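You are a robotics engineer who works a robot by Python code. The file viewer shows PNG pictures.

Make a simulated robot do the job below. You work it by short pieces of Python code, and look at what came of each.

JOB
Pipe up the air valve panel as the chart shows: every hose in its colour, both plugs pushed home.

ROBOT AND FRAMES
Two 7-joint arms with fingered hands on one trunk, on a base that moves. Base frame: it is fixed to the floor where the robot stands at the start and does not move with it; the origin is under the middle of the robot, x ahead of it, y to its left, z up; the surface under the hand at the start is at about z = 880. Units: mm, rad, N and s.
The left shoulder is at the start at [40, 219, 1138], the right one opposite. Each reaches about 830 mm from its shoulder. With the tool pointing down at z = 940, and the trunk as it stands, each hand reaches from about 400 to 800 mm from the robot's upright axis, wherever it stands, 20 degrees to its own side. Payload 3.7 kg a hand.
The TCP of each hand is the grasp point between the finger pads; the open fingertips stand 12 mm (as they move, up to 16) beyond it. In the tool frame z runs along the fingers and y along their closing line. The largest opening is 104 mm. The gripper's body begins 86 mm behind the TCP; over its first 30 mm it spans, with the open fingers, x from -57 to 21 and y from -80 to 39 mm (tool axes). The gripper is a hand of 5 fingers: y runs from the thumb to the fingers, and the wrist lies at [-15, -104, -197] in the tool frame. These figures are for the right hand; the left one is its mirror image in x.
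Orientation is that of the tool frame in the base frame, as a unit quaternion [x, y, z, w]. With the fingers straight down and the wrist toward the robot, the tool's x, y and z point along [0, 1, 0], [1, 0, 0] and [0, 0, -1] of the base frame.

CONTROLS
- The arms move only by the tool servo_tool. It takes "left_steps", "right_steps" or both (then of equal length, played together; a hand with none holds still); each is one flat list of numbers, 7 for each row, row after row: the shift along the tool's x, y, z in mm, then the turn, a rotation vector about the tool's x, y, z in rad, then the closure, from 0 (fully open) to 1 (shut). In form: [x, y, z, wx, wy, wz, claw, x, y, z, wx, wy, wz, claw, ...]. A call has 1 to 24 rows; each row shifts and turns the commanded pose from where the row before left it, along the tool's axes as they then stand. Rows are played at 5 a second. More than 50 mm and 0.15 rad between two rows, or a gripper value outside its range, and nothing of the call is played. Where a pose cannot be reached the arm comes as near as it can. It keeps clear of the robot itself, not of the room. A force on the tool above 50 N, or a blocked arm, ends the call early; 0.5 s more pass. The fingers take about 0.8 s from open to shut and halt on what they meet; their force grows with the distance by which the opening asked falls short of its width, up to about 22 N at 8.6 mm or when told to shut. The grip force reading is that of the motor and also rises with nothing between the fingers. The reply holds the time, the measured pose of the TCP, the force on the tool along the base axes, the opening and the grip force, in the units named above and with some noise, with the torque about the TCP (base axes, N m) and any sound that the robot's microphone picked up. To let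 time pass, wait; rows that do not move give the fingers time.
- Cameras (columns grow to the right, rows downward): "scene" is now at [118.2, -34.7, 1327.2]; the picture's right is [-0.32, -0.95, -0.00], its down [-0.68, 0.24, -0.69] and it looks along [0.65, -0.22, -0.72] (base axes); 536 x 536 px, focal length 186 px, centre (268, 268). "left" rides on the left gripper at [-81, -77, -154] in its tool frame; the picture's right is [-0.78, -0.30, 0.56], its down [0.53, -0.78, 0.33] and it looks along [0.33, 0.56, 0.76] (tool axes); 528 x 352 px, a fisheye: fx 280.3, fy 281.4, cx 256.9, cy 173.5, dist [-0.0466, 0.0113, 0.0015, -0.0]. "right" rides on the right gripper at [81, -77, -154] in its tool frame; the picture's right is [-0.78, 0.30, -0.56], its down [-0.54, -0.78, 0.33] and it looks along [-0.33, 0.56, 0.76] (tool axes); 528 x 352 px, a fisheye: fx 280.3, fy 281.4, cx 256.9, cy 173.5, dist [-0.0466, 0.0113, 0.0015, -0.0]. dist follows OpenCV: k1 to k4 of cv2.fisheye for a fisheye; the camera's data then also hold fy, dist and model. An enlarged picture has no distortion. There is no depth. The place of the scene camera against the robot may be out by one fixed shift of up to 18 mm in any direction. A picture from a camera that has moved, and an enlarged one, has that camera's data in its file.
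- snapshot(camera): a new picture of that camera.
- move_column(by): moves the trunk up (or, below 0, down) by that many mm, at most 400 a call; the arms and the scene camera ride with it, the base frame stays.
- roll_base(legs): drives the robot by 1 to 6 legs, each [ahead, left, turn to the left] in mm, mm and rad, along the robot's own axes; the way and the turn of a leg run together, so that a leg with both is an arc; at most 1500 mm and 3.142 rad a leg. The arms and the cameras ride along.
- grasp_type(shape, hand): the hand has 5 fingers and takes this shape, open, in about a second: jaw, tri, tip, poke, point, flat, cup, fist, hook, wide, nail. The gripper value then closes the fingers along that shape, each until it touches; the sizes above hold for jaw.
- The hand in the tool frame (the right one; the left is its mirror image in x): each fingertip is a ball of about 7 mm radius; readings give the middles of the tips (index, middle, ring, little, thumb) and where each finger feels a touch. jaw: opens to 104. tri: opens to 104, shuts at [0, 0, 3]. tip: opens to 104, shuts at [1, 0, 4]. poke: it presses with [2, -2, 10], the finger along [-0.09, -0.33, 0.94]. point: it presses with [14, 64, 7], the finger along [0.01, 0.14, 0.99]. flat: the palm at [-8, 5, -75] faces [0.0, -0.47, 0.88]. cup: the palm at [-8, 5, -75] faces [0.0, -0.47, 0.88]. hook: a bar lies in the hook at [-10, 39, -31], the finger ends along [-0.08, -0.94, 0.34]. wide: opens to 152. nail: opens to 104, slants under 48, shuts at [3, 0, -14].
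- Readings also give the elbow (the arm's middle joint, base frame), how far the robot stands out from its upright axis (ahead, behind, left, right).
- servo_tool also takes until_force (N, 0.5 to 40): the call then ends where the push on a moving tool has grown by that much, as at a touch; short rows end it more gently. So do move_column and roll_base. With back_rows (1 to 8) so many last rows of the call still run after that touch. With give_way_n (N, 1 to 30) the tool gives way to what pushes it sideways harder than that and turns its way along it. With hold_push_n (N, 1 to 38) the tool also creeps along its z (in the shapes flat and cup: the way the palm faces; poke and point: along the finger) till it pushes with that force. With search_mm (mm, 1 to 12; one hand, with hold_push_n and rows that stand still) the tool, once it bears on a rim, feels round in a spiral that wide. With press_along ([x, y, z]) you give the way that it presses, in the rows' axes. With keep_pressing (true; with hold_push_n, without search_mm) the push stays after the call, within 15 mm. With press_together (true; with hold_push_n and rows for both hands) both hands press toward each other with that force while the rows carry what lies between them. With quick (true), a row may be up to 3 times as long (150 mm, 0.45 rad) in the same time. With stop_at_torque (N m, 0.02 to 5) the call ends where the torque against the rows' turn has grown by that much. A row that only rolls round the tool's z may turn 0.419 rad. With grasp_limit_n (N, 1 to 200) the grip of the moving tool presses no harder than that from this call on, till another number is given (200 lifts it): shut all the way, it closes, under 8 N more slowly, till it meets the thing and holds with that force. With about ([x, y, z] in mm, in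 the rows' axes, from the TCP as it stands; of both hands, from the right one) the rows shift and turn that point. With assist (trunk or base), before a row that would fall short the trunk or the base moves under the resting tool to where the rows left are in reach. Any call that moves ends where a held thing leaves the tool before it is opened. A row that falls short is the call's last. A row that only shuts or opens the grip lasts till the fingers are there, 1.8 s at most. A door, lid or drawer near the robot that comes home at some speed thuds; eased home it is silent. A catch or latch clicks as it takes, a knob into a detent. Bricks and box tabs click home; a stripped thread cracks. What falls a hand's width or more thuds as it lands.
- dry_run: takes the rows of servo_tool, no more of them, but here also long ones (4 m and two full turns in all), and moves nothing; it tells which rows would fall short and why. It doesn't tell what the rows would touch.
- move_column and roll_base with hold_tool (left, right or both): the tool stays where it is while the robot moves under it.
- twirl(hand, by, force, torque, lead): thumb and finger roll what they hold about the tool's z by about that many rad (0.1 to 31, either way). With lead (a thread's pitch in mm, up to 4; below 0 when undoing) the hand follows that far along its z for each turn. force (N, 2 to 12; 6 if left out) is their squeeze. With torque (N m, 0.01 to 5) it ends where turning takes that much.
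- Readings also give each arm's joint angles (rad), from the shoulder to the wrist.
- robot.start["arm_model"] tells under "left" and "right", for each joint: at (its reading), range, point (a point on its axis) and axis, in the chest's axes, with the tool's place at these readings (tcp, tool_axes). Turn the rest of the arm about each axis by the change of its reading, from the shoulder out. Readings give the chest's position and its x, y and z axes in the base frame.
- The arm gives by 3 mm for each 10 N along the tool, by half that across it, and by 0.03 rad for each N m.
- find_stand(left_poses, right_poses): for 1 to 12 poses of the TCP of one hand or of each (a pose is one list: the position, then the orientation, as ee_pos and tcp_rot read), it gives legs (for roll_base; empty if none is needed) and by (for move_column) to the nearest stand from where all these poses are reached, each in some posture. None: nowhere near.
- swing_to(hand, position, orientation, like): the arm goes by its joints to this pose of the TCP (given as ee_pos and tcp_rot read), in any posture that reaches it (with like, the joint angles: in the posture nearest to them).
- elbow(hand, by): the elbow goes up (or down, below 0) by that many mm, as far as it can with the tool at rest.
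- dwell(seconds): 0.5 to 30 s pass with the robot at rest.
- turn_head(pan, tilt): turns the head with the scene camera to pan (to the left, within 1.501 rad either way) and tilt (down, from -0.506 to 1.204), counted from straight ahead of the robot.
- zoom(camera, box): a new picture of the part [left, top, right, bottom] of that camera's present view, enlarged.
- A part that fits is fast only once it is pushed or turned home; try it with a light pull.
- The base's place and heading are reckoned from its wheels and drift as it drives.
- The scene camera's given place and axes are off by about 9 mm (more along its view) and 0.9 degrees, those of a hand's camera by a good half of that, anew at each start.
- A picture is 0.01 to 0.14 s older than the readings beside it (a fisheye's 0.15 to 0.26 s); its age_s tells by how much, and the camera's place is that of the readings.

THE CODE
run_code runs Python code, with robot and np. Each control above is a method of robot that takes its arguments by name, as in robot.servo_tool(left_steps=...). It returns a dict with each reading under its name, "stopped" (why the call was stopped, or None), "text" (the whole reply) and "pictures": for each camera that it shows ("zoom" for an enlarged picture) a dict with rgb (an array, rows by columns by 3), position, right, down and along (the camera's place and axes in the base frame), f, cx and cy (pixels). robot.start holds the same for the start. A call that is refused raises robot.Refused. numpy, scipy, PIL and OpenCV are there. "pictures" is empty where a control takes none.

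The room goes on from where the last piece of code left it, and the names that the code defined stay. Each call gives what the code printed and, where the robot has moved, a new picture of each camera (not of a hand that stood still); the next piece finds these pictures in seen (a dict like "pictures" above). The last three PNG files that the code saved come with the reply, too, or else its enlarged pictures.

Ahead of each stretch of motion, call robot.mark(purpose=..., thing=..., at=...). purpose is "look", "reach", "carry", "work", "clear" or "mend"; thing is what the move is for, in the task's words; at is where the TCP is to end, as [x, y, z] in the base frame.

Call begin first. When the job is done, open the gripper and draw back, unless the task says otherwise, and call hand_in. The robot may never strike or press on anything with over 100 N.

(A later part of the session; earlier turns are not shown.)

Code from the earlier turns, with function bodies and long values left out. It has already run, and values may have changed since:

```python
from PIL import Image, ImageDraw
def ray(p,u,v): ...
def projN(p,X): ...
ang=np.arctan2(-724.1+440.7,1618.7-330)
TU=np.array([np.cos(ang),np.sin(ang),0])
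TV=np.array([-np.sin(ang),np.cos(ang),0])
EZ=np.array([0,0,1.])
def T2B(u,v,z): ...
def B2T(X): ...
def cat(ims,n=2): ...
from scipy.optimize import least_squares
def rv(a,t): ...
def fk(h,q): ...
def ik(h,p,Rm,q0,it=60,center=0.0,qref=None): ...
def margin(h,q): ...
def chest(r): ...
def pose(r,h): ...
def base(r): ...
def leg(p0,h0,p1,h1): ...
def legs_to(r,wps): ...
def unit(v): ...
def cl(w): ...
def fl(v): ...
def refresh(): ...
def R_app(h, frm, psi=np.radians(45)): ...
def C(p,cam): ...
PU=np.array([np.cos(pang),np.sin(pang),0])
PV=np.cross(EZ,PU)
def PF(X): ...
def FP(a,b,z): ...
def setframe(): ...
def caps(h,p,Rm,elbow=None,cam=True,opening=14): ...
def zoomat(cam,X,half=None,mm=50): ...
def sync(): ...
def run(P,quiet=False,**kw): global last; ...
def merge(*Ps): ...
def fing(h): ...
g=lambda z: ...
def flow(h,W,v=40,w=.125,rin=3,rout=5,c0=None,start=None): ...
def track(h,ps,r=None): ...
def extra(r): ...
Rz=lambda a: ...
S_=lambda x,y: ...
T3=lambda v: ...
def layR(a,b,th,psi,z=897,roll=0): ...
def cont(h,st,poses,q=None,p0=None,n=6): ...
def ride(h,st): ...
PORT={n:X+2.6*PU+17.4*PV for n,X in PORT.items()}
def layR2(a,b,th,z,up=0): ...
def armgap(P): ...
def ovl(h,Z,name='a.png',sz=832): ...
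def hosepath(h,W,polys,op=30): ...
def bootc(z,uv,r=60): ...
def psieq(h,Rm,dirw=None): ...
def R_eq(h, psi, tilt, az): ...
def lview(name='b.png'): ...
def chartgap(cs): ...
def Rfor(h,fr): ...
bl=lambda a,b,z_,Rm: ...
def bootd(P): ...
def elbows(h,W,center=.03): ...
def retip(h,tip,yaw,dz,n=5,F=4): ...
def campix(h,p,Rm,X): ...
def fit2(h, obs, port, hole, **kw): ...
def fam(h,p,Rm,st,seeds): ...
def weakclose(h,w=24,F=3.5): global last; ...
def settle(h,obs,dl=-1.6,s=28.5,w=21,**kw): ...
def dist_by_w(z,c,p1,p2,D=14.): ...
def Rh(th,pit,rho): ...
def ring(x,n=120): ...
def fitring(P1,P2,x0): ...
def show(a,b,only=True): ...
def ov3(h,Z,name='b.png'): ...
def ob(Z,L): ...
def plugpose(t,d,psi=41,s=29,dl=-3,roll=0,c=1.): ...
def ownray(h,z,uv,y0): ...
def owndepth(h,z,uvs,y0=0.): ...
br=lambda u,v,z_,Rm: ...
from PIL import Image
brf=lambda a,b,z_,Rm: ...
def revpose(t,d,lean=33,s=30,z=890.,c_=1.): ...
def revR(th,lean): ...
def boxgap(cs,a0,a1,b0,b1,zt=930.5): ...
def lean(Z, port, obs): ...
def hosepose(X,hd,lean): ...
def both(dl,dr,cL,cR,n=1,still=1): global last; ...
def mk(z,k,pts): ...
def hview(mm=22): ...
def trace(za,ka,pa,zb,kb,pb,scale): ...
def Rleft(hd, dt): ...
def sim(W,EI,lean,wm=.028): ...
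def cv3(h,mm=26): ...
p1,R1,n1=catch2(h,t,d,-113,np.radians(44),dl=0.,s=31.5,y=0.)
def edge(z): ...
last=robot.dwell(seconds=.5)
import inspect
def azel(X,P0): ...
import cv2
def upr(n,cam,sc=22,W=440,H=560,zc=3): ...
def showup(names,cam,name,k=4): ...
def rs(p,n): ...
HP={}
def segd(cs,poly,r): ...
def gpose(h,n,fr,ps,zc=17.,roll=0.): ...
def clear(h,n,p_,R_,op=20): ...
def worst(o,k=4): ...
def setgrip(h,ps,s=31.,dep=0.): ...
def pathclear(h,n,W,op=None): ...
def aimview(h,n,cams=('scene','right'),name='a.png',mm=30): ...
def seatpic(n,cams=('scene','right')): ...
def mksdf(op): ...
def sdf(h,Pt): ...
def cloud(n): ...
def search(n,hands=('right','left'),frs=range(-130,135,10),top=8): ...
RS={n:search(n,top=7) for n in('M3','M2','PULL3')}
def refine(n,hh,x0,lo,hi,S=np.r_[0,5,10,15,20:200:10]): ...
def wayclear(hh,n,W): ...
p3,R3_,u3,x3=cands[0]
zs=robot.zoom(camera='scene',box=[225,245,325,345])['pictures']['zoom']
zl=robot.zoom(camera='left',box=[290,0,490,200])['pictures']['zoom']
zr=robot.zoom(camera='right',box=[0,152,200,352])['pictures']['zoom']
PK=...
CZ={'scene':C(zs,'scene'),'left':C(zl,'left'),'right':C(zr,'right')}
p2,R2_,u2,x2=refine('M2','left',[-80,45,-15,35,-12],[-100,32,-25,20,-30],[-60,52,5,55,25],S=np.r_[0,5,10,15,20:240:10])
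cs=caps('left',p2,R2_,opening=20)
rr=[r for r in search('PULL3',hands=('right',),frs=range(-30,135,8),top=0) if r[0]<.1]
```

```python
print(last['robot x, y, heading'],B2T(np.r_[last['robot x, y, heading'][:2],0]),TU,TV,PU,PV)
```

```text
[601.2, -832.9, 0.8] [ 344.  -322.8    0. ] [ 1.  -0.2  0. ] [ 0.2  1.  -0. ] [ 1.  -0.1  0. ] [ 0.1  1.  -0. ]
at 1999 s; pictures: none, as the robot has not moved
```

```python
def fake(u,v,hd,dz=0):
    r=dict(last);p0,h0=base(last);p1=T2B(u,v,0);dh=ang+np.radians(hd)-h0;Rr_=Rz(dh);c,Cm=chest(last)
    r['chest position']=p1+Rr_@(c-p0)+dz*EZ;r['chest axes']=(Rr_@Cm).T;return r,(lambda p,R:(p1+Rr_@(p-p0)+dz*EZ,Rr_@R))
def reach(hh,r,poses,q0):
    c,Cm=chest(r);q=np.array(q0,float);mm=9;me=0;ez=9999
    for i,(p,Rm) in enumerate(poses):
        q,e,er=ik(hh,Cm.T@(p-c),Cm.T@Rm,q,it=60 if i==0 else 20,center=.03);mm=min(mm,margin(hh,q));me=max(me,e+100*er);el=B2T(c+Cm@fk(hh,q)[2][3])
        if el[1]>-70: ez=min(ez,el[2])
    return mm,me,ez,q
def opt(n,hh,fr,ps,roll,el,az):
    p_,R_=gpose(hh,n,fr,ps,zc=19,roll=roll);fwv=unit(R_[:,2]*[1,1,0]);return p_,R_,rv(EZ,np.radians(az))@(-fwv*np.cos(np.radians(el))+EZ*np.sin(np.radians(el)))
OP={'58':(58,75,15,5,-25),'74':(74,75,15,5,-25),'90':(90,70,5,5,-20),'106':(106,55,-15,5,-25)}
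for u in(600,700,800):
    for hd in(58,75,90):
        r,mv=fake(u,-325,hd);a=reach('left',r,[(p2+s*u2,R2_) for s in(260,200,140,70,0)],[1.32,.29,-1.51,1.54,.39,-1.4,2.3])
        print(u,hd,'L m%.2f e%.0f q4 %.2f q7 %.2f|'%(a[0],a[1],a[3][3],a[3][6]),end=' ')
        for k,o in OP.items():
            p_,R_,u_=opt('PULL3','right',*o);b=reach('right',r,[(p_+s*u_,R_) for s in(150,80,0)],[1.1,.7,-1.3,1.2,1.5,-.4,1.0]);print('%s: m%.2f e%.0f q4 %.2f q6 %.2f ez %.0f;'%(k,b[0],b[1],b[3][3],b[3][5],b[2]),end=' ')
        print()
```

```text
600 58 L m0.12 e0 q4 2.23 q7 2.55| 58: m0.12 e67 q4 0.46 q6 -0.80 ez 9999; 74: m0.03 e109 q4 0.06 q6 -1.16 ez 9999; 90: m0.03 e195 q4 0.06 q6 -1.37 ez 9999; 106: m0.43 e218 q4 0.46 q6 -1.35 ez 9999; 
600 75 L m0.34 e0 q4 1.98 q7 2.35| 58: m0.59 e0 q4 0.62 q6 -0.75 ez 9999; 74: m0.43 e56 q4 0.46 q6 -1.08 ez 9999; 90: m0.03 e143 q4 0.06 q6 -1.41 ez 1109; 106: m0.39 e167 q4 0.46 q6 -1.41 ez 9999; 
600 90 L m0.58 e0 q4 1.73 q7 2.21| 58: m0.38 e0 q4 1.07 q6 -0.58 ez 9999; 74: m0.03 e1096 q4 0.06 q6 -1.37 ez 1114; 90: m0.39 e123 q4 0.46 q6 -1.40 ez 1064; 106: m0.03 e135 q4 0.06 q6 -1.60 ez 1118; 
700 58 L m0.11 e0 q4 2.36 q7 2.61| 58: m0.03 e32 q4 0.06 q6 -0.77 ez 9999; 74: m0.03 e79 q4 0.06 q6 -1.04 ez 9999; 90: m0.04 e144 q4 0.08 q6 -1.24 ez 9999; 106: m0.31 e169 q4 0.46 q6 -1.23 ez 9999; 
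700 75 L m0.32 e0 q4 2.13 q7 2.32| 58: m0.80 e0 q4 0.95 q6 -0.49 ez 9999; 74: m0.10 e2 q4 0.14 q6 -1.04 ez 1093; 90: m0.43 e94 q4 0.46 q6 -1.15 ez 9999; 106: m0.43 e112 q4 0.46 q6 -1.27 ez 1073; 
700 90 L m0.54 e0 q4 1.90 q7 2.14| 58: m0.58 e0 q4 1.30 q6 -0.29 ez 9999; 74: m0.55 e0 q4 0.93 q6 -0.80 ez 9999; 90: m0.10 e53 q4 0.13 q6 -1.30 ez 1069; 106: m0.03 e66 q4 0.06 q6 -1.44 ez 1109; 
800 58 L m0.15 e0 q4 2.36 q7 2.44| 58: m0.11 e0 q4 0.39 q6 -0.53 ez 9999; 74: m0.16 e59 q4 0.46 q6 -0.81 ez 9999; 90: m0.03 e101 q4 0.11 q6 -1.08 ez 9999; 106: m0.18 e131 q4 0.46 q6 -1.11 ez 9999; 
800 75 L m0.34 e0 q4 2.18 q7 2.26| 58: m0.71 e0 q4 1.07 q6 -0.31 ez 9999; 74: m0.52 e0 q4 0.62 q6 -0.75 ez 1050; 90: m0.43 e51 q4 0.46 q6 -1.02 ez 1062; 106: m0.43 e69 q4 0.46 q6 -1.12 ez 1067; 
800 90 L m0.55 e0 q4 1.96 q7 2.02| 58: m0.73 e0 q4 1.40 q6 -0.34 ez 9999; 74: m0.66 e0 q4 1.11 q6 -0.57 ez 1034; 90: m0.40 e0 q4 0.69 q6 -0.98 ez 1043; 106: m0.04 e15 q4 0.26 q6 -1.24 ez 1084;
at 1999 s; pictures: none, as the robot has not moved
```

```python
print(robot.start.get('stands out'))
s_=robot.snapshot(camera='scene')['pictures']['scene'];pc=C(s_,'scene')
z=robot.zoom(camera='scene',box=[130,296,370+60,536])['pictures']['zoom'];pz=C(z,'scene')
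im=Image.fromarray(g(z)['rgb']).resize((z['rgb'].shape[1]*2,z['rgb'].shape[0]*2),Image.LANCZOS);d_=ImageDraw.Draw(im)
for v,zz,col in((0,880,'red'),(0,0,'magenta'),(60,0,'cyan'),(0,250,'yellow')):
    d_.line([tuple(x) for x in (projN(pz,np.array([T2B(u,v,zz) for u in range(100,1300,100)]))+.5)*2],fill=col)
p0,h0=base(last)
for r_,zz,col in((250,250,'lime'),(300,250,'orange')):
    d_.line([tuple(x) for x in (projN(pz,np.array([p0+r_*np.array([np.cos(t),np.sin(t),0])+zz*EZ for t in h0+np.linspace(-1.1,1.1,30)]))+.5)*2],fill=col)
im.save('a.png');print(z['rgb'].shape)
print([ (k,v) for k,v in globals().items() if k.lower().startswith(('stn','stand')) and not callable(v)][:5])
```

```text
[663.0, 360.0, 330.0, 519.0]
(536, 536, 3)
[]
at 1999 s; pictures: a.png
```

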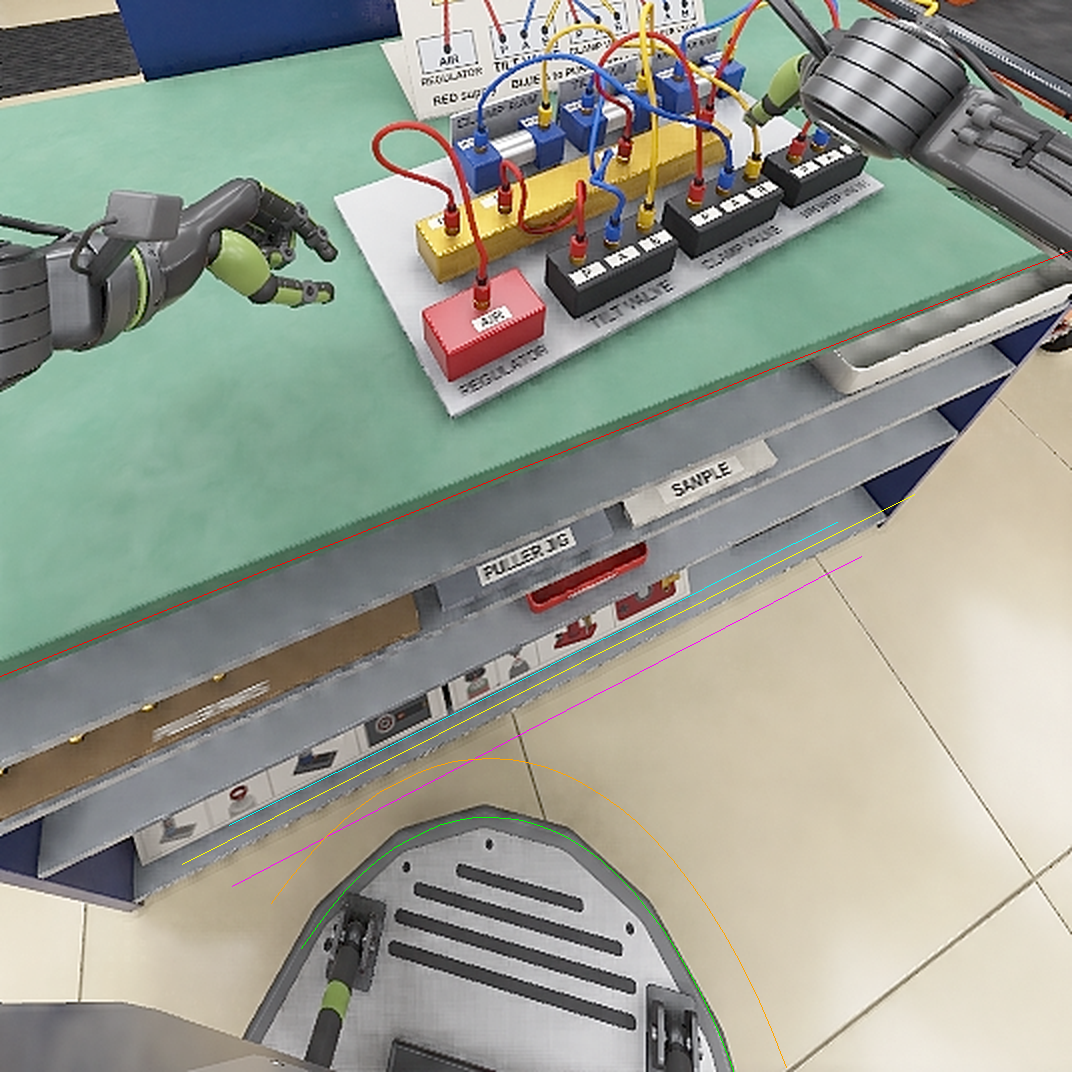

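```python
ST=(610,-312,88);r,mv=fake(*ST);lg=legs_to(last,[ST]);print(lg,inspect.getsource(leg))
p0,h0=base(last);dh=lg[0][2]
def mvf(f,p,R):
    th=dh*f;v=np.array(lg[0][:2]);V=np.array([[np.sin(th),-(1-np.cos(th))],[1-np.cos(th),np.sin(th)]])/dh;d=Rz(h0)@np.r_[V@v,0];Rr_=Rz(th);return p0+d+Rr_@(p-p0),Rr_@R
print('end check',B2T(mvf(1,p0,np.eye(3))[0]))
pP,RP,uP,xP=refine('PULL3','right',[60,72,12,5,-25],[52,60,0,3,-28],[64,76,15,15,-10],S=np.r_[0,5,10,15,20:240:10])
pa=pP+210*uP+10*EZ;pe,Re=mvf(1,p0,np.eye(3));pre=(p0+Re.T@(pa-pe),Re.T@RP);print(PF(pa),PF(pre[0]))
pr,Rr=pose(last,'right');pl,Rl=pose(last,'left')
WR=flow('right',[(pr+45*u3,Rr,cl(20)),(FP(370,-170,1040),R_app('right',22,np.radians(52)),cl(20)),(*pre,cl(20))],v=38,w=.1);wayclear('right','M3',WR);track('right',WR)
fs=np.linspace(0,1,9)
wayclear('right','PULL3',[(*mvf(f,*pre),0) for f in fs]);print([PF(mvf(f,*pre)[0]).round().tolist() for f in fs[::2]])
wayclear('left','M2',[(*mvf(f,pl,Rl),0) for f in fs]);print([PF(mvf(f,pl,Rl)[0]).round().tolist() for f in fs[::2]])
print(reach('right',r,[(pP+s*uP,RP) for s in(210,150,80,0)],[1.1,.7,-1.3,1.2,1.5,-.4,1.0]),reach('left',r,[(p2+s*u2,R2_) for s in(260,200,140,70,0)],[1.32,.29,-1.51,1.54,.39,-1.4,2.3]))
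print('min z',min(min(x[2],y[2])-rr_ for x,y,rr_ in caps('right',pP,RP,opening=20)))
print([B2T(mvf(f,p0,np.eye(3))[0]).round()[:2].tolist() for f in fs[::2]])
```

```text
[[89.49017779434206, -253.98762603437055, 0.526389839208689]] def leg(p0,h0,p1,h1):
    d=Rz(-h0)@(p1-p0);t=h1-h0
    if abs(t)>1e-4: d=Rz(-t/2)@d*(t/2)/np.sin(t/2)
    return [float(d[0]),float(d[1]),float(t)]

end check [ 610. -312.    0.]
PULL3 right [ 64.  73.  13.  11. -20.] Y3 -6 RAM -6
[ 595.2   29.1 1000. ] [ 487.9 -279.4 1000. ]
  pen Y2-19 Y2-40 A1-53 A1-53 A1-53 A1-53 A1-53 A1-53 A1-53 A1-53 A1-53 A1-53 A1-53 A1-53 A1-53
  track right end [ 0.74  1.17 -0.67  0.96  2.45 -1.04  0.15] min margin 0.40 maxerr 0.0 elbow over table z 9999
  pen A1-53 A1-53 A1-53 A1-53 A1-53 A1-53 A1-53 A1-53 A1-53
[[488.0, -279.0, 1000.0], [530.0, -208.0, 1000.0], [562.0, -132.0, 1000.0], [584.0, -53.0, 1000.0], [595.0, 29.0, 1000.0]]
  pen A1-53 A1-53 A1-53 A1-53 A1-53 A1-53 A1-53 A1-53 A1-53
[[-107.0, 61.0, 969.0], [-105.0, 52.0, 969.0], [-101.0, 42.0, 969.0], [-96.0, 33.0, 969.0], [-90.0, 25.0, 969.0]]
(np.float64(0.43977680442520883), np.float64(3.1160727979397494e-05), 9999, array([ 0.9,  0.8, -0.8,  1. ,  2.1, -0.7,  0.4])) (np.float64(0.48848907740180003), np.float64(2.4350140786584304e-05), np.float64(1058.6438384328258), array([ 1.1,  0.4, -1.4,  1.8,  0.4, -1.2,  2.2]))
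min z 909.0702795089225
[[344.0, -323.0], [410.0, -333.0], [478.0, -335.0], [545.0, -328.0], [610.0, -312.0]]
at 1999 s; pictures: none, as the robot has not moved
```

```python
robot.mark(purpose='reach',thing='yellow plug in BREAKER RAM PULL and red plug in manifold port 2 (both stand proud)',at=fl(pa))
run({'right':WR})
def labelpatches(rad=20):
    refresh();o={}
    for n in('AIR','P1','A1','B1','P2','A2','B2','P3','A3','B3'):
        X=PORT[n]-17*PV;z=zoomat('scene',X,mm=rad+14);sc=5;xs=np.arange(-rad,rad,1/sc);A,Bv=np.meshgrid(xs,-xs);W=X+A[...,None]*PU+Bv[...,None]*PV
        uv=projN(C(z,'scene'),W).astype(np.float32);o[n]=cv2.remap(np.ascontiguousarray(z['rgb']),uv[...,0],uv[...,1],cv2.INTER_CUBIC)
    return o
LP0=labelpatches(28)
showup(['A2','B2','P3','A3','B3','M2','M3','PULL3'],'scene','b.png')
lg=legs_to(last,[ST])
last=robot.roll_base(legs=lg);print(extra(last),last['stopped']);sync()
last=robot.turn_head(pan=-0.05,tilt=0.75);sync()
LP1=labelpatches(28)
cat([Image.fromarray(LP0[n]).resize((190,190)) for n in LP0]+[Image.fromarray(LP1[n]).resize((190,190)) for n in LP1],10).save('a.png')
```

```text
right err [ 1.6 -0.3  0.4] rot 0.007
[] None
at 2007 s; pictures: scene, right, left, b.png, a.png
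```

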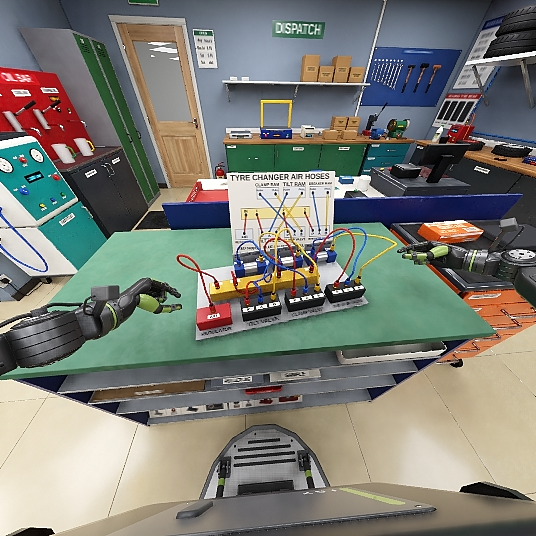

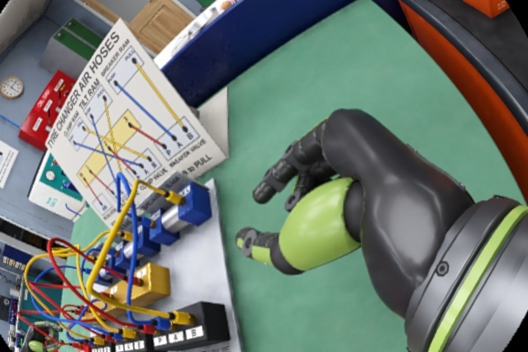

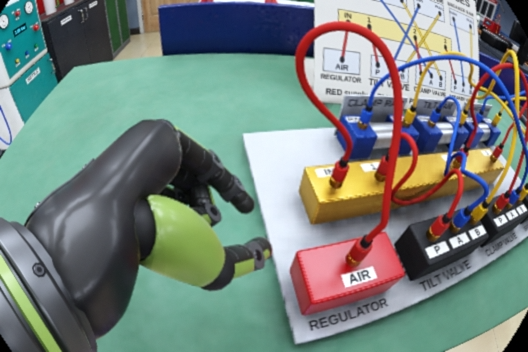

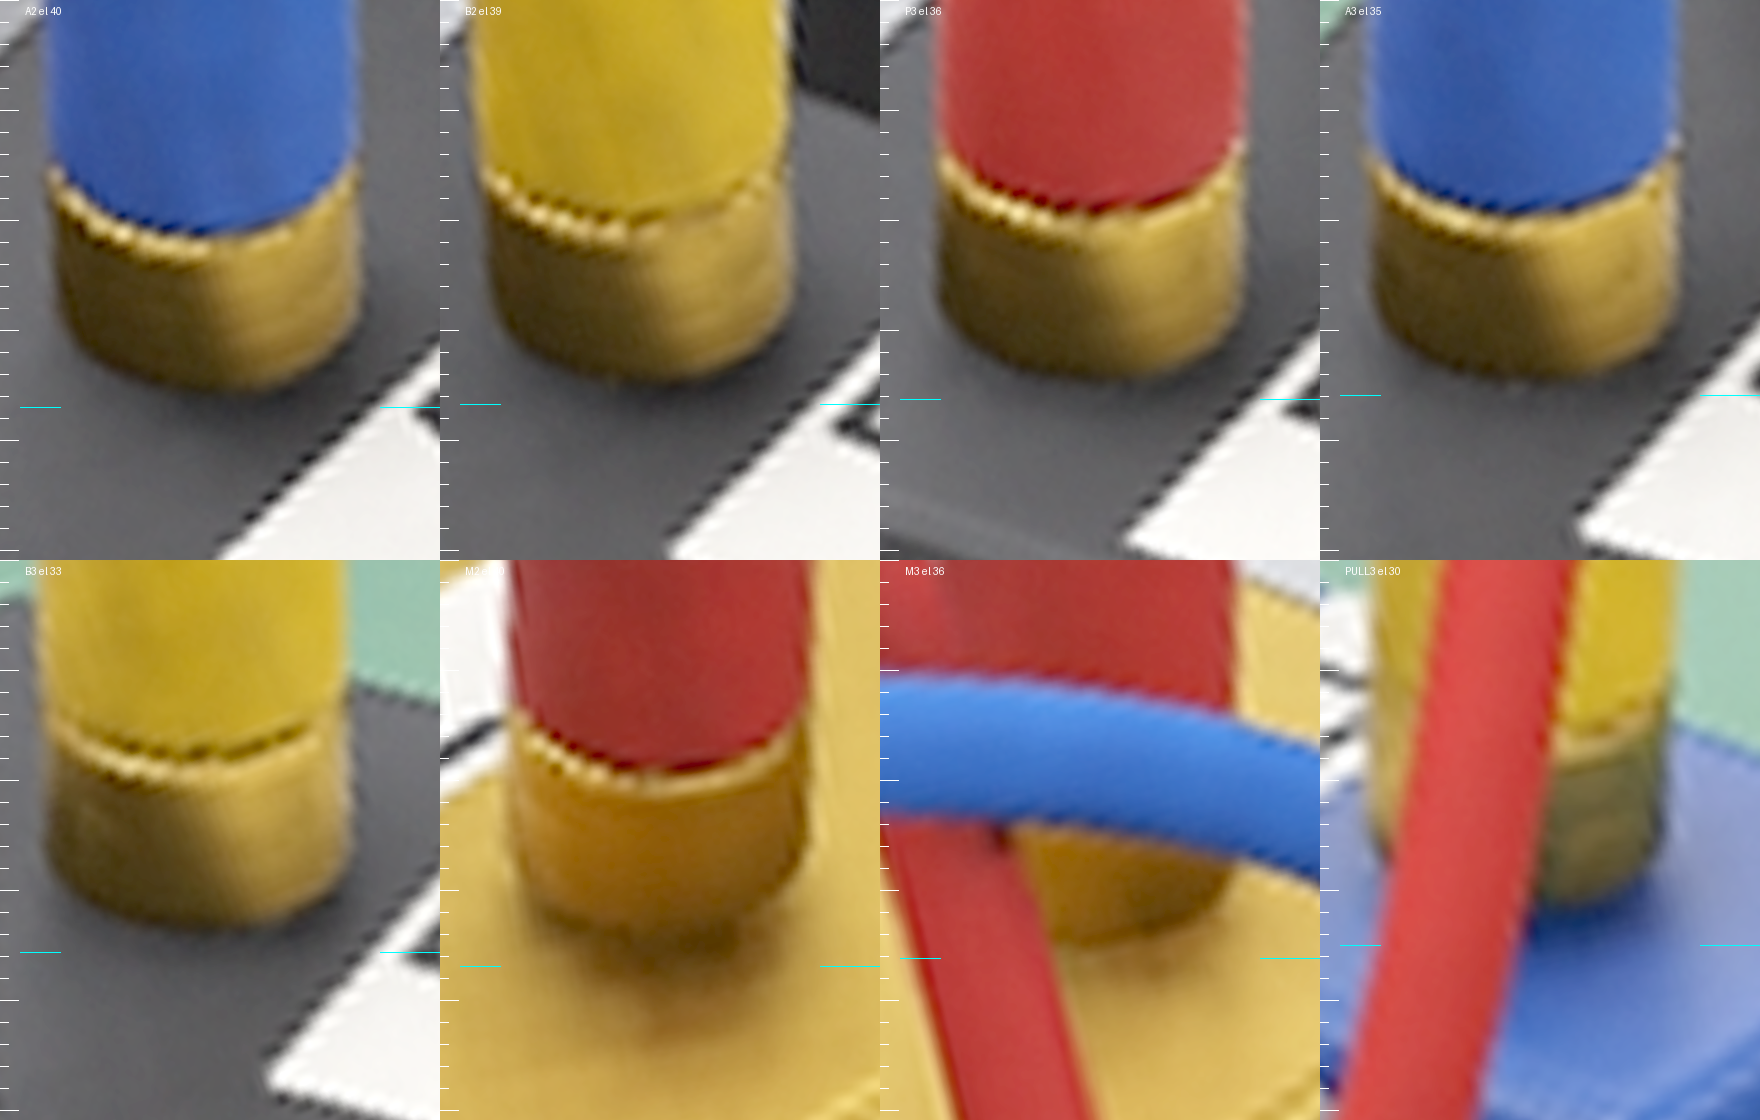

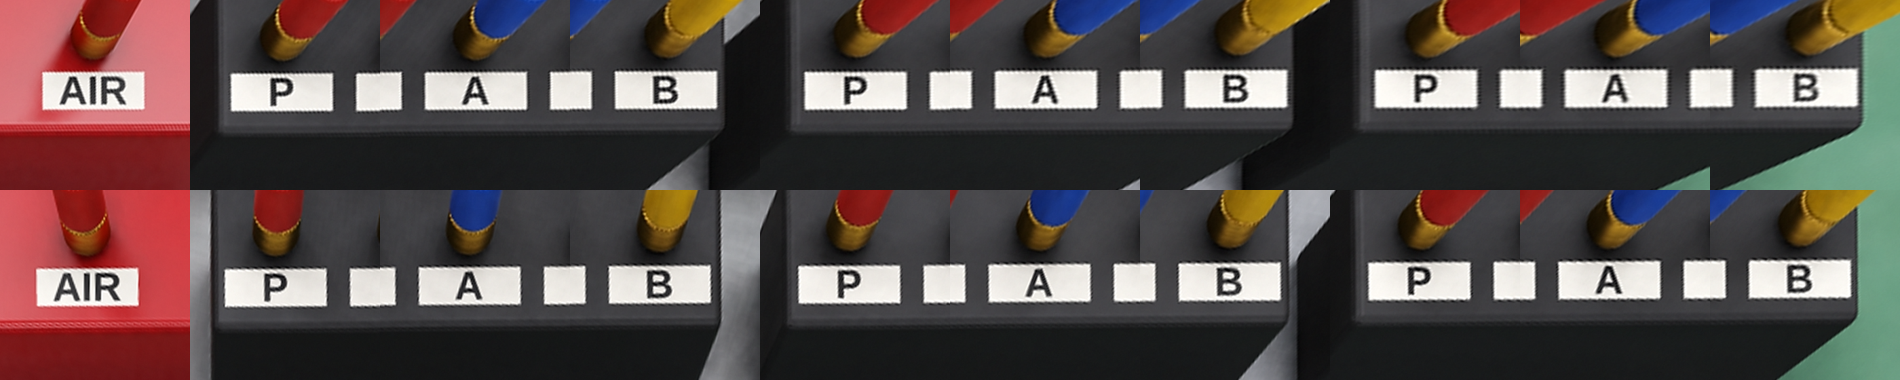

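```python
D=[]
for n in LP0:
    a=LP0[n].min(-1).astype(np.float32);b=LP1[n].min(-1).astype(np.float32);t_=a[98:175,55:225];m=cv2.matchTemplate(b,t_,cv2.TM_CCOEFF_NORMED);y,x=np.unravel_index(m.argmax(),m.shape);D.append((PF(PORT[n])[0],(x-55)/5,-(y-98)/5))
D=np.array(D);print(D.T)
th,db=np.polyfit(D[:,0],D[:,2],1);da=D[:,1].mean();A0=PORT['AIR'].copy();PU0,PV0=PU.copy(),PV.copy();Rt=Rz(th)
mvp=lambda X:A0+da*PU0+db*PV0+(np.array(X)-A0)@Rt.T
PORT={k:mvp(v) for k,v in PORT.items()};HP={k:mvp(v) for k,v in HP.items()};setframe();PLUGS={n:[PORT[n]+4*EZ,PORT[n]+26*EZ] for n in PORT};print(da,db,th)
p2,R2_,u2=opt('M2','left',*x2);pP,RP,uP=opt('PULL3','right',*xP)
WL=flow('left',[(FP(-118,50,1075),R_app('left',-83,np.radians(47)),cl(20)),(FP(-50,105,1165),R2_,cl(20)),(p2+185*u2+12*EZ,R2_,cl(20)),(p2+110*u2,R2_,cl(20)),(p2+35*u2,R2_,cl(20))],v=30,w=.08)
wayclear('left','M2',WL);track('left',WL)
WR=flow('right',[(pP+120*uP,RP,cl(20)),(pP+18*uP,RP,cl(20))],v=22,w=.08);wayclear('right','PULL3',WR);track('right',WR)
print(armgap(merge({'left':WL},{'right':WR})))
showup(['P1','A1','B1','P2','A2','B2','P3','A3','B3','AIR','M2','M3'],'scene','a.png')
```

```text
[[  0.   93.2 129.  165.9 226.8 263.7 300.5 361.4 398.3 435.1]
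 [ -1.8  -1.8  -1.8  -1.8  -1.8  -1.8  -1.8  -2.   -2.   -2. ]
 [ -2.   -1.6  -1.4  -1.4  -1.2  -1.   -0.8  -0.6  -0.4  -0.4]]
-1.86 -1.9748802172816649 0.003769590560260569
  pen A1-53 A1-53 A1-53 A1-53 A1-53 A1-53 A1-53 A1-53 A1-53 A1-53 A1-53 A1-53 R0-50 R0-42 R0-28 R0-13 U2-2 U2-5 U2-6 U1-3 U1-1 U1-2 R1-1
  track left end [ 1.21  0.49 -1.4   1.92  0.44 -1.17  2.23] min margin 0.12 maxerr 0.0 elbow over table z 1079
  pen A1-53 A1-53 A1-53 A1-53 A1-53 Y3-52 Y3-45 Y3-40 RAM-31 RAM-22 RAM-15 RAM-12 RAM-12
  track right end [ 0.83  0.84 -0.72  1.05  2.08 -0.73  0.4 ] min margin 0.43 maxerr 0.0 elbow over table z 9999
[659, 664, 670, 673, 670, 664, 649, 629, 606, 581, 551, 515, 477, 440, 406, 375, 347, 320, 297, 279, 266, 258, 256]
at 2007 s; pictures: a.png
```

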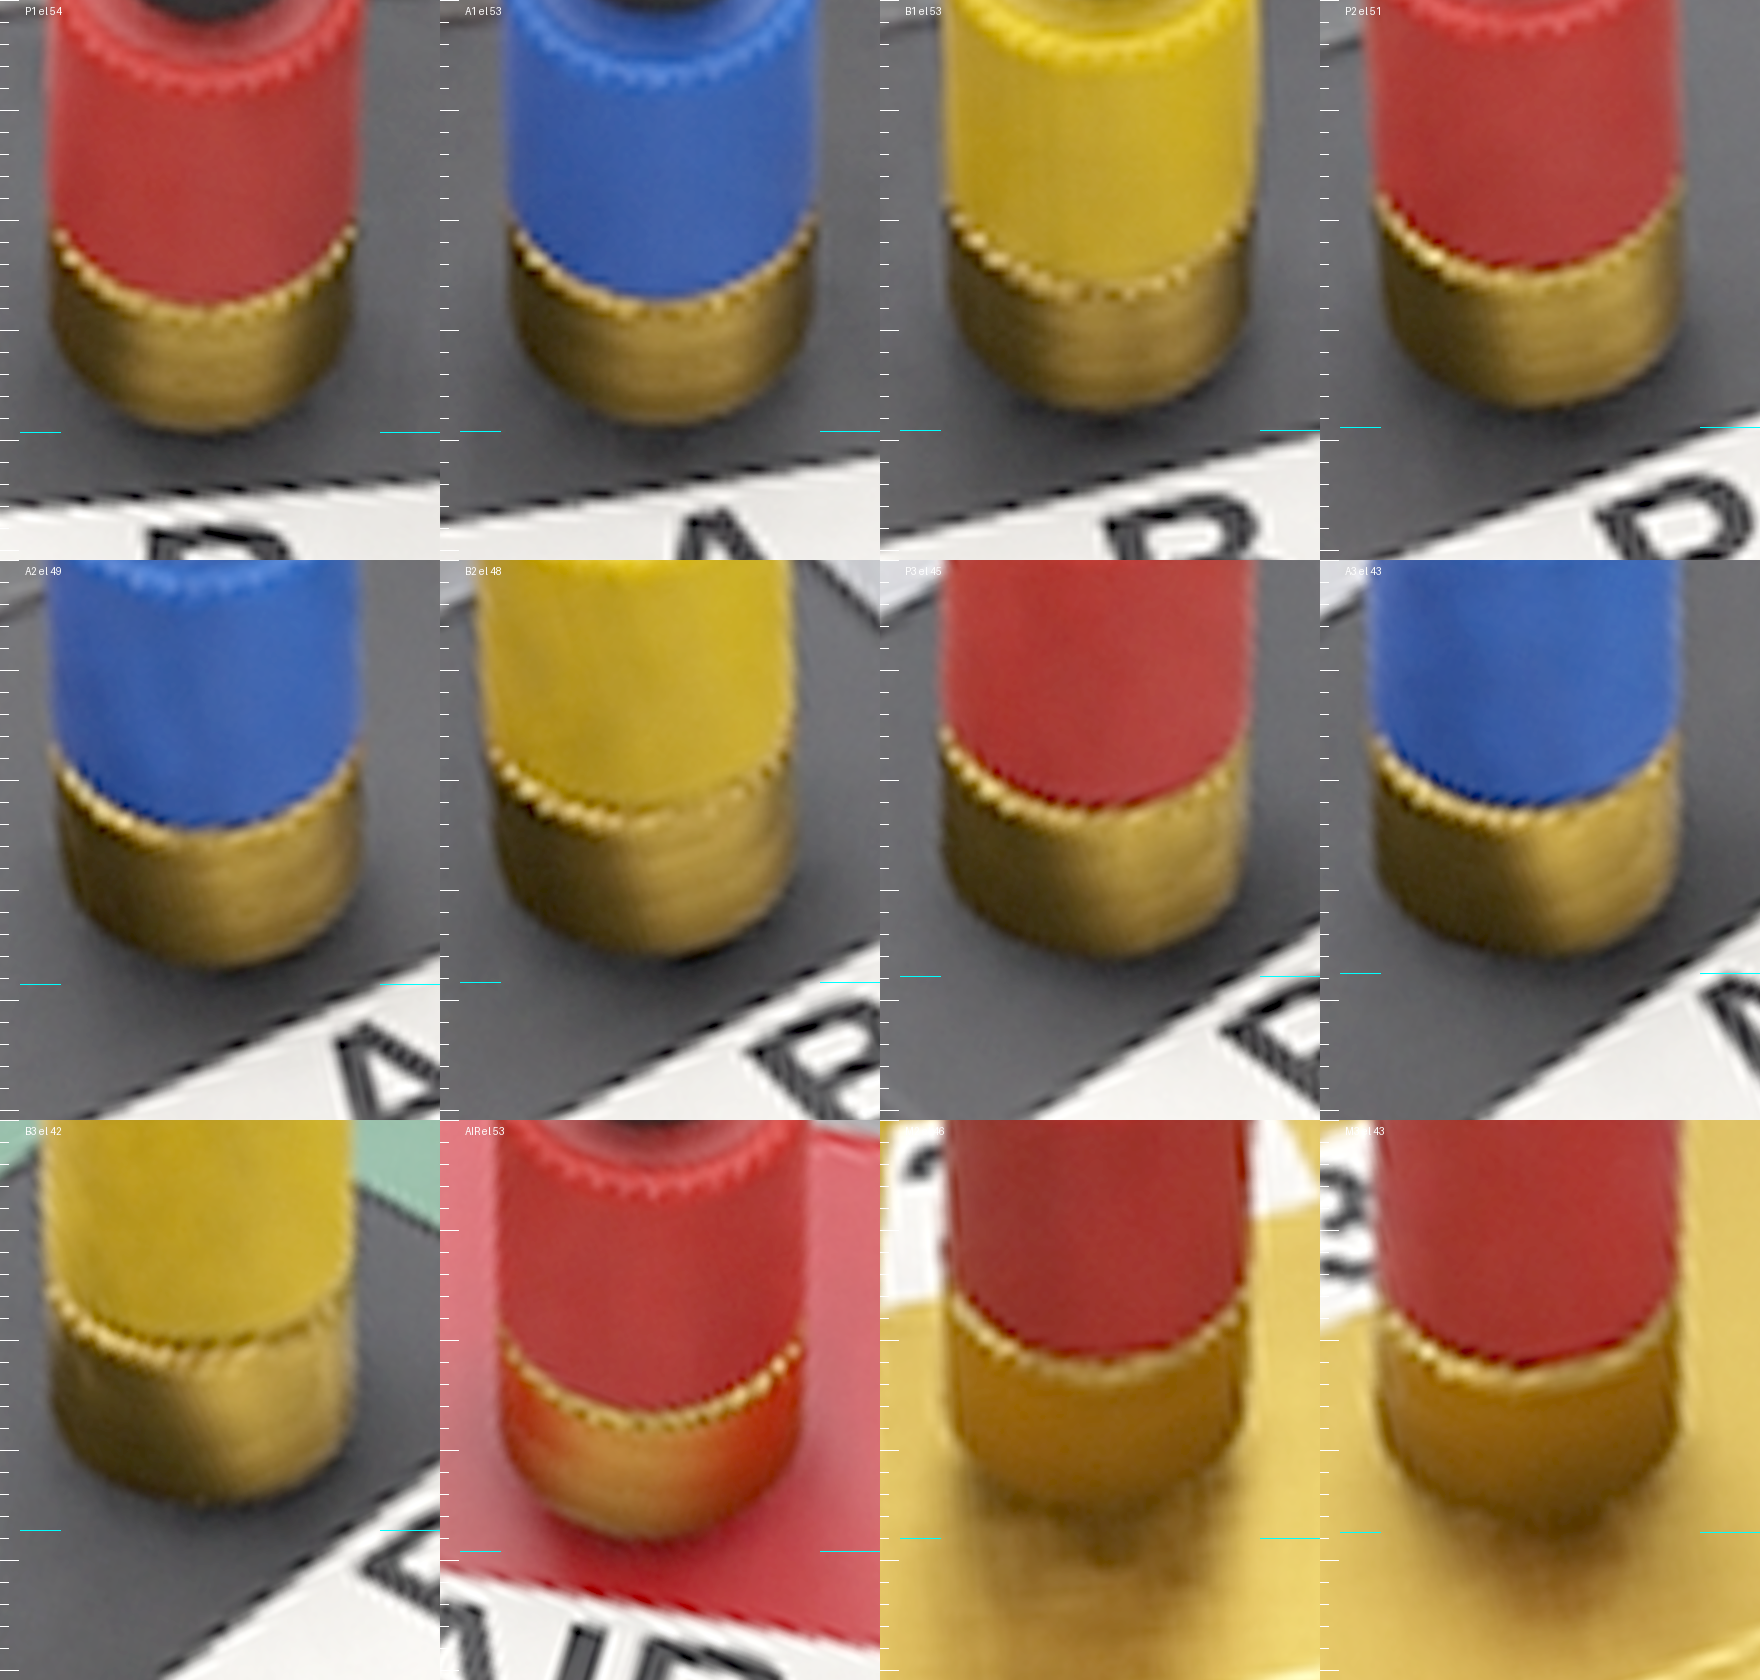

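```python
robot.mark(purpose='reach',thing='red plug in manifold port 2 and yellow plug in BREAKER RAM PULL',at=fl(p2))
run(merge({'left':WL},{'right':WR}));fing('left');fing('right')
ZL=aimview('left','M2',cams=('scene','left'),name='a.png');ZR=aimview('right','PULL3',cams=('scene','right'),name='b.png')
z=zoomat('scene',PORT['M2']+50*EZ-40*PU,mm=110);Image.fromarray(g(z)['rgb']).resize((1072,1072),Image.LANCZOS).save('c.png')
```

```text
left err [-1.8  0.5 -0.2] rot 0.005
   right err [ 0.6  1.2 -0.9] rot 0.002
  left tips [-0.3, 16.7, 3.2]  [-0.2, -18.5, 3.8] touch None w 20.8 ff 0.2 F [-0.7, -0.5, -0.4]
  right tips [0.2, 17.0, 4.7]  [0.2, -17.7, 2.8] touch None w 20.3 ff 0.1 F [0.1, -0.3, 0.1]
scene boot [281.9 231.1] base [275.3 321.8]
left boot [294.  205.2] base [219.8 298.1]
scene boot [286.2 236.4] base [259.3 324. ]
right boot [187.7 214.1] base [374.8 308.3]
at 2013 s; pictures: scene, right, left, a.png, b.png, c.png
```

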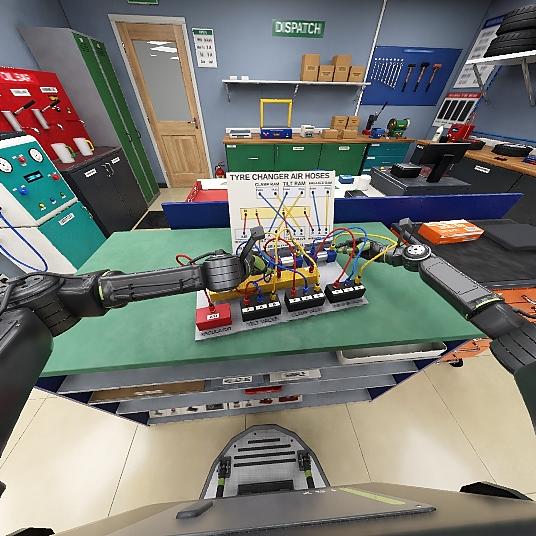

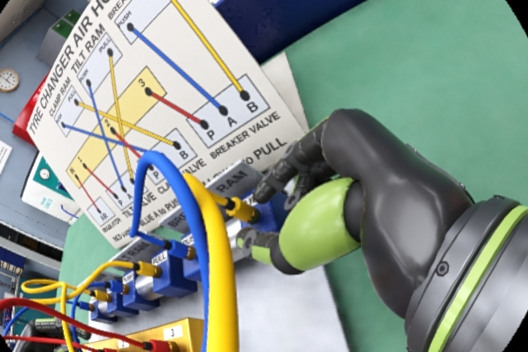

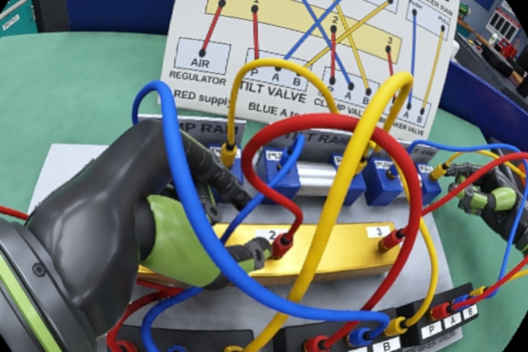

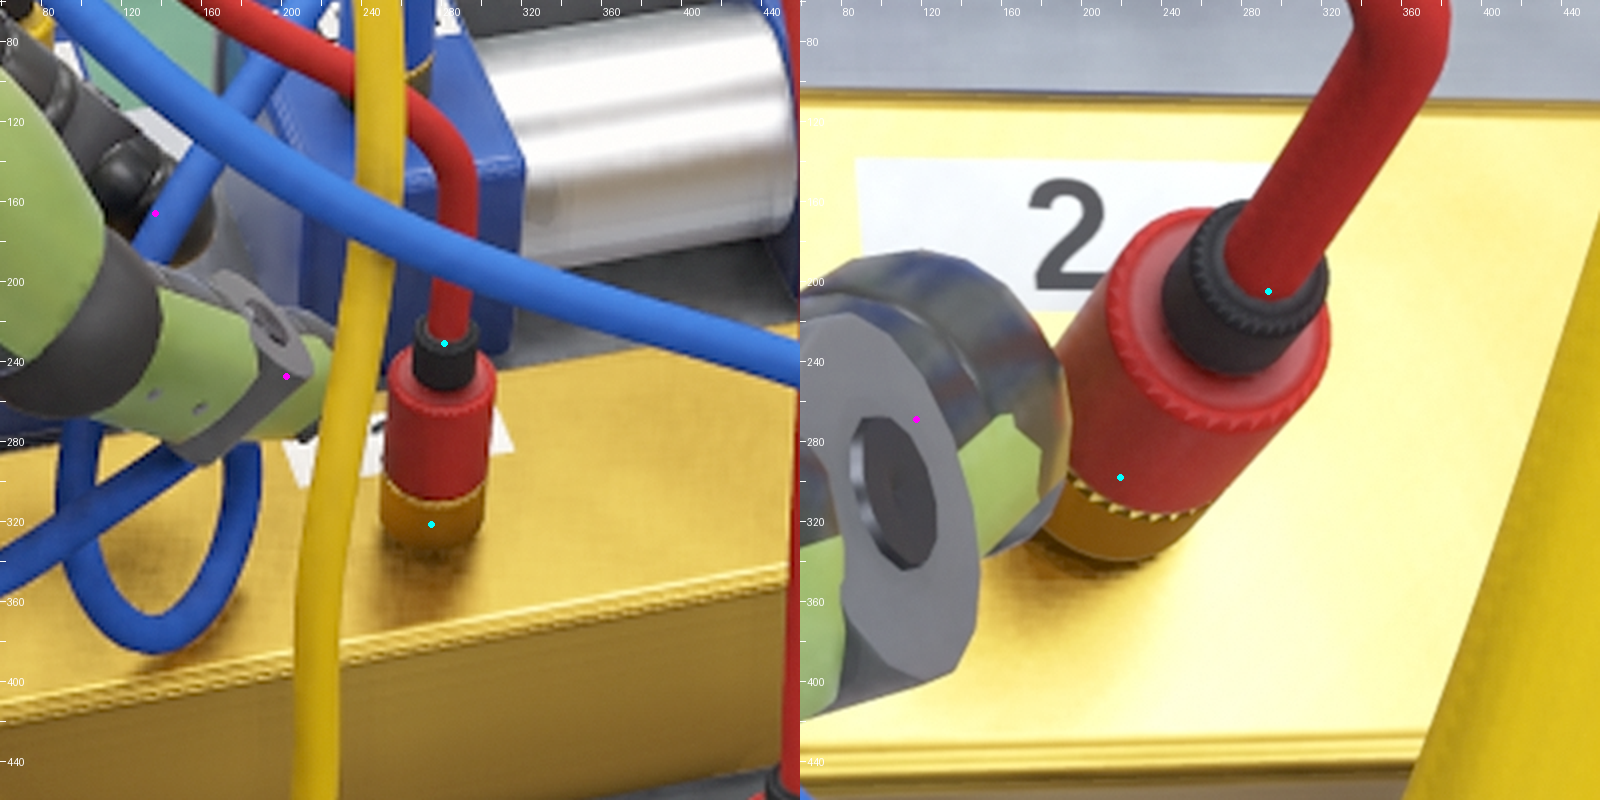

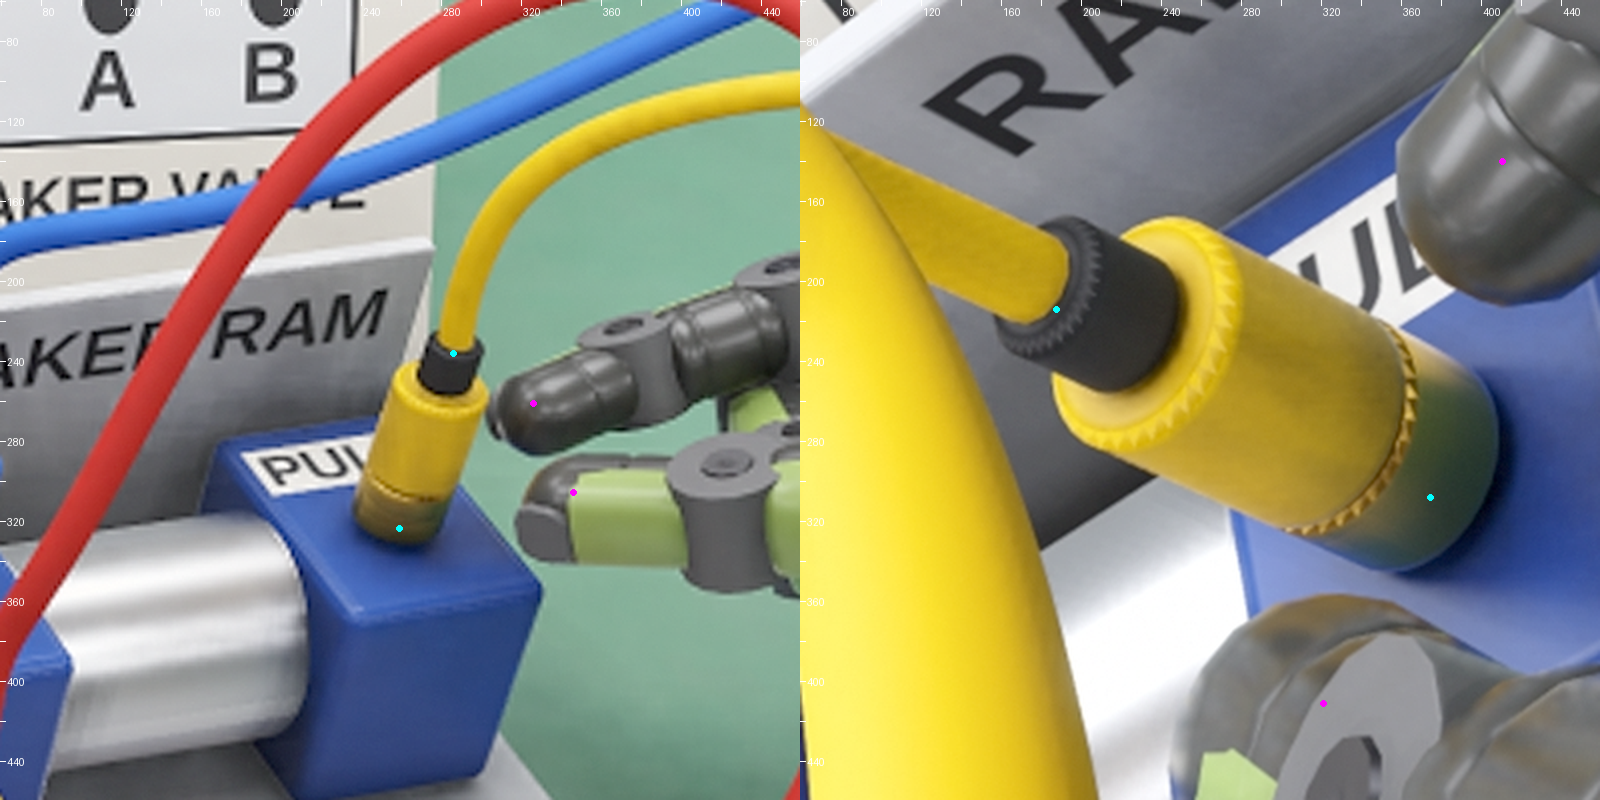

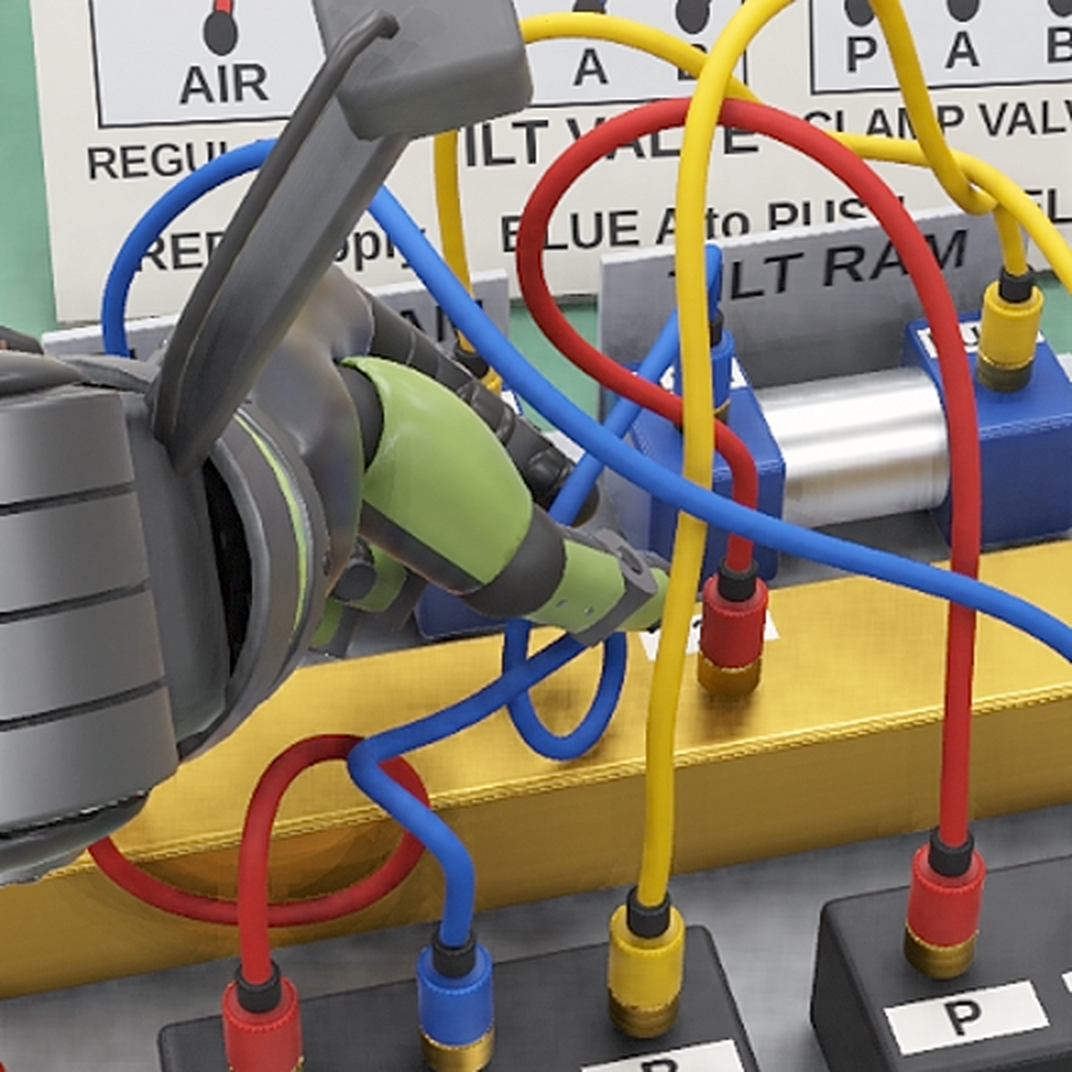

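```python
def fwd(R_): f=unit(np.cross(R_[:,1],EZ));return f*np.sign(f@R_[:,2])
fl2,frP=fwd(R2_),fwd(RP)
WL=flow('left',[(p2+14*u2+2*EZ+2*fl2,R2_,cl(20)),(p2+.7*fl2+1.5*EZ,R2_,cl(20))],v=8,rin=2,rout=3);WR=flow('right',[(pP+.5*frP+1.5*EZ,RP,cl(20))],v=8,rin=2,rout=3)
run(merge({'left':WL},{'right':WR}));fing('left');fing('right')
ZL=aimview('left','M2',cams=('scene','left'),name='a.png');ZR=aimview('right','PULL3',cams=('scene','right'),name='b.png')
z=zoomat('scene',PORT['M2']+50*EZ-40*PU,mm=110);Image.fromarray(g(z)['rgb']).resize((1072,1072),Image.LANCZOS).save('c.png')
```

```text
left err [1.  0.5 0. ] rot 0.003
   right err [ 1.4 -1.4  1.6] rot 0.004
  left tips [-0.3, 16.7, 3.2]  [-0.2, -18.5, 3.8] touch None w 20.7 ff 0.0 F [0.6, -0.2, 3.0]
  right tips [0.2, 17.0, 4.7]  [0.2, -17.7, 2.8] touch None w 20.3 ff 0.0 F [-0.4, -0.4, 0.0]
scene boot [281.6 227.6] base [275.1 318.6]
left boot [296.3 200.2] base [245.2 311.6]
scene boot [286.7 233.1] base [259.7 320.8]
right boot [184.8 216.5] base [359.5 308.4]
at 2015 s; pictures: scene, right, left, a.png, b.png, c.png
```

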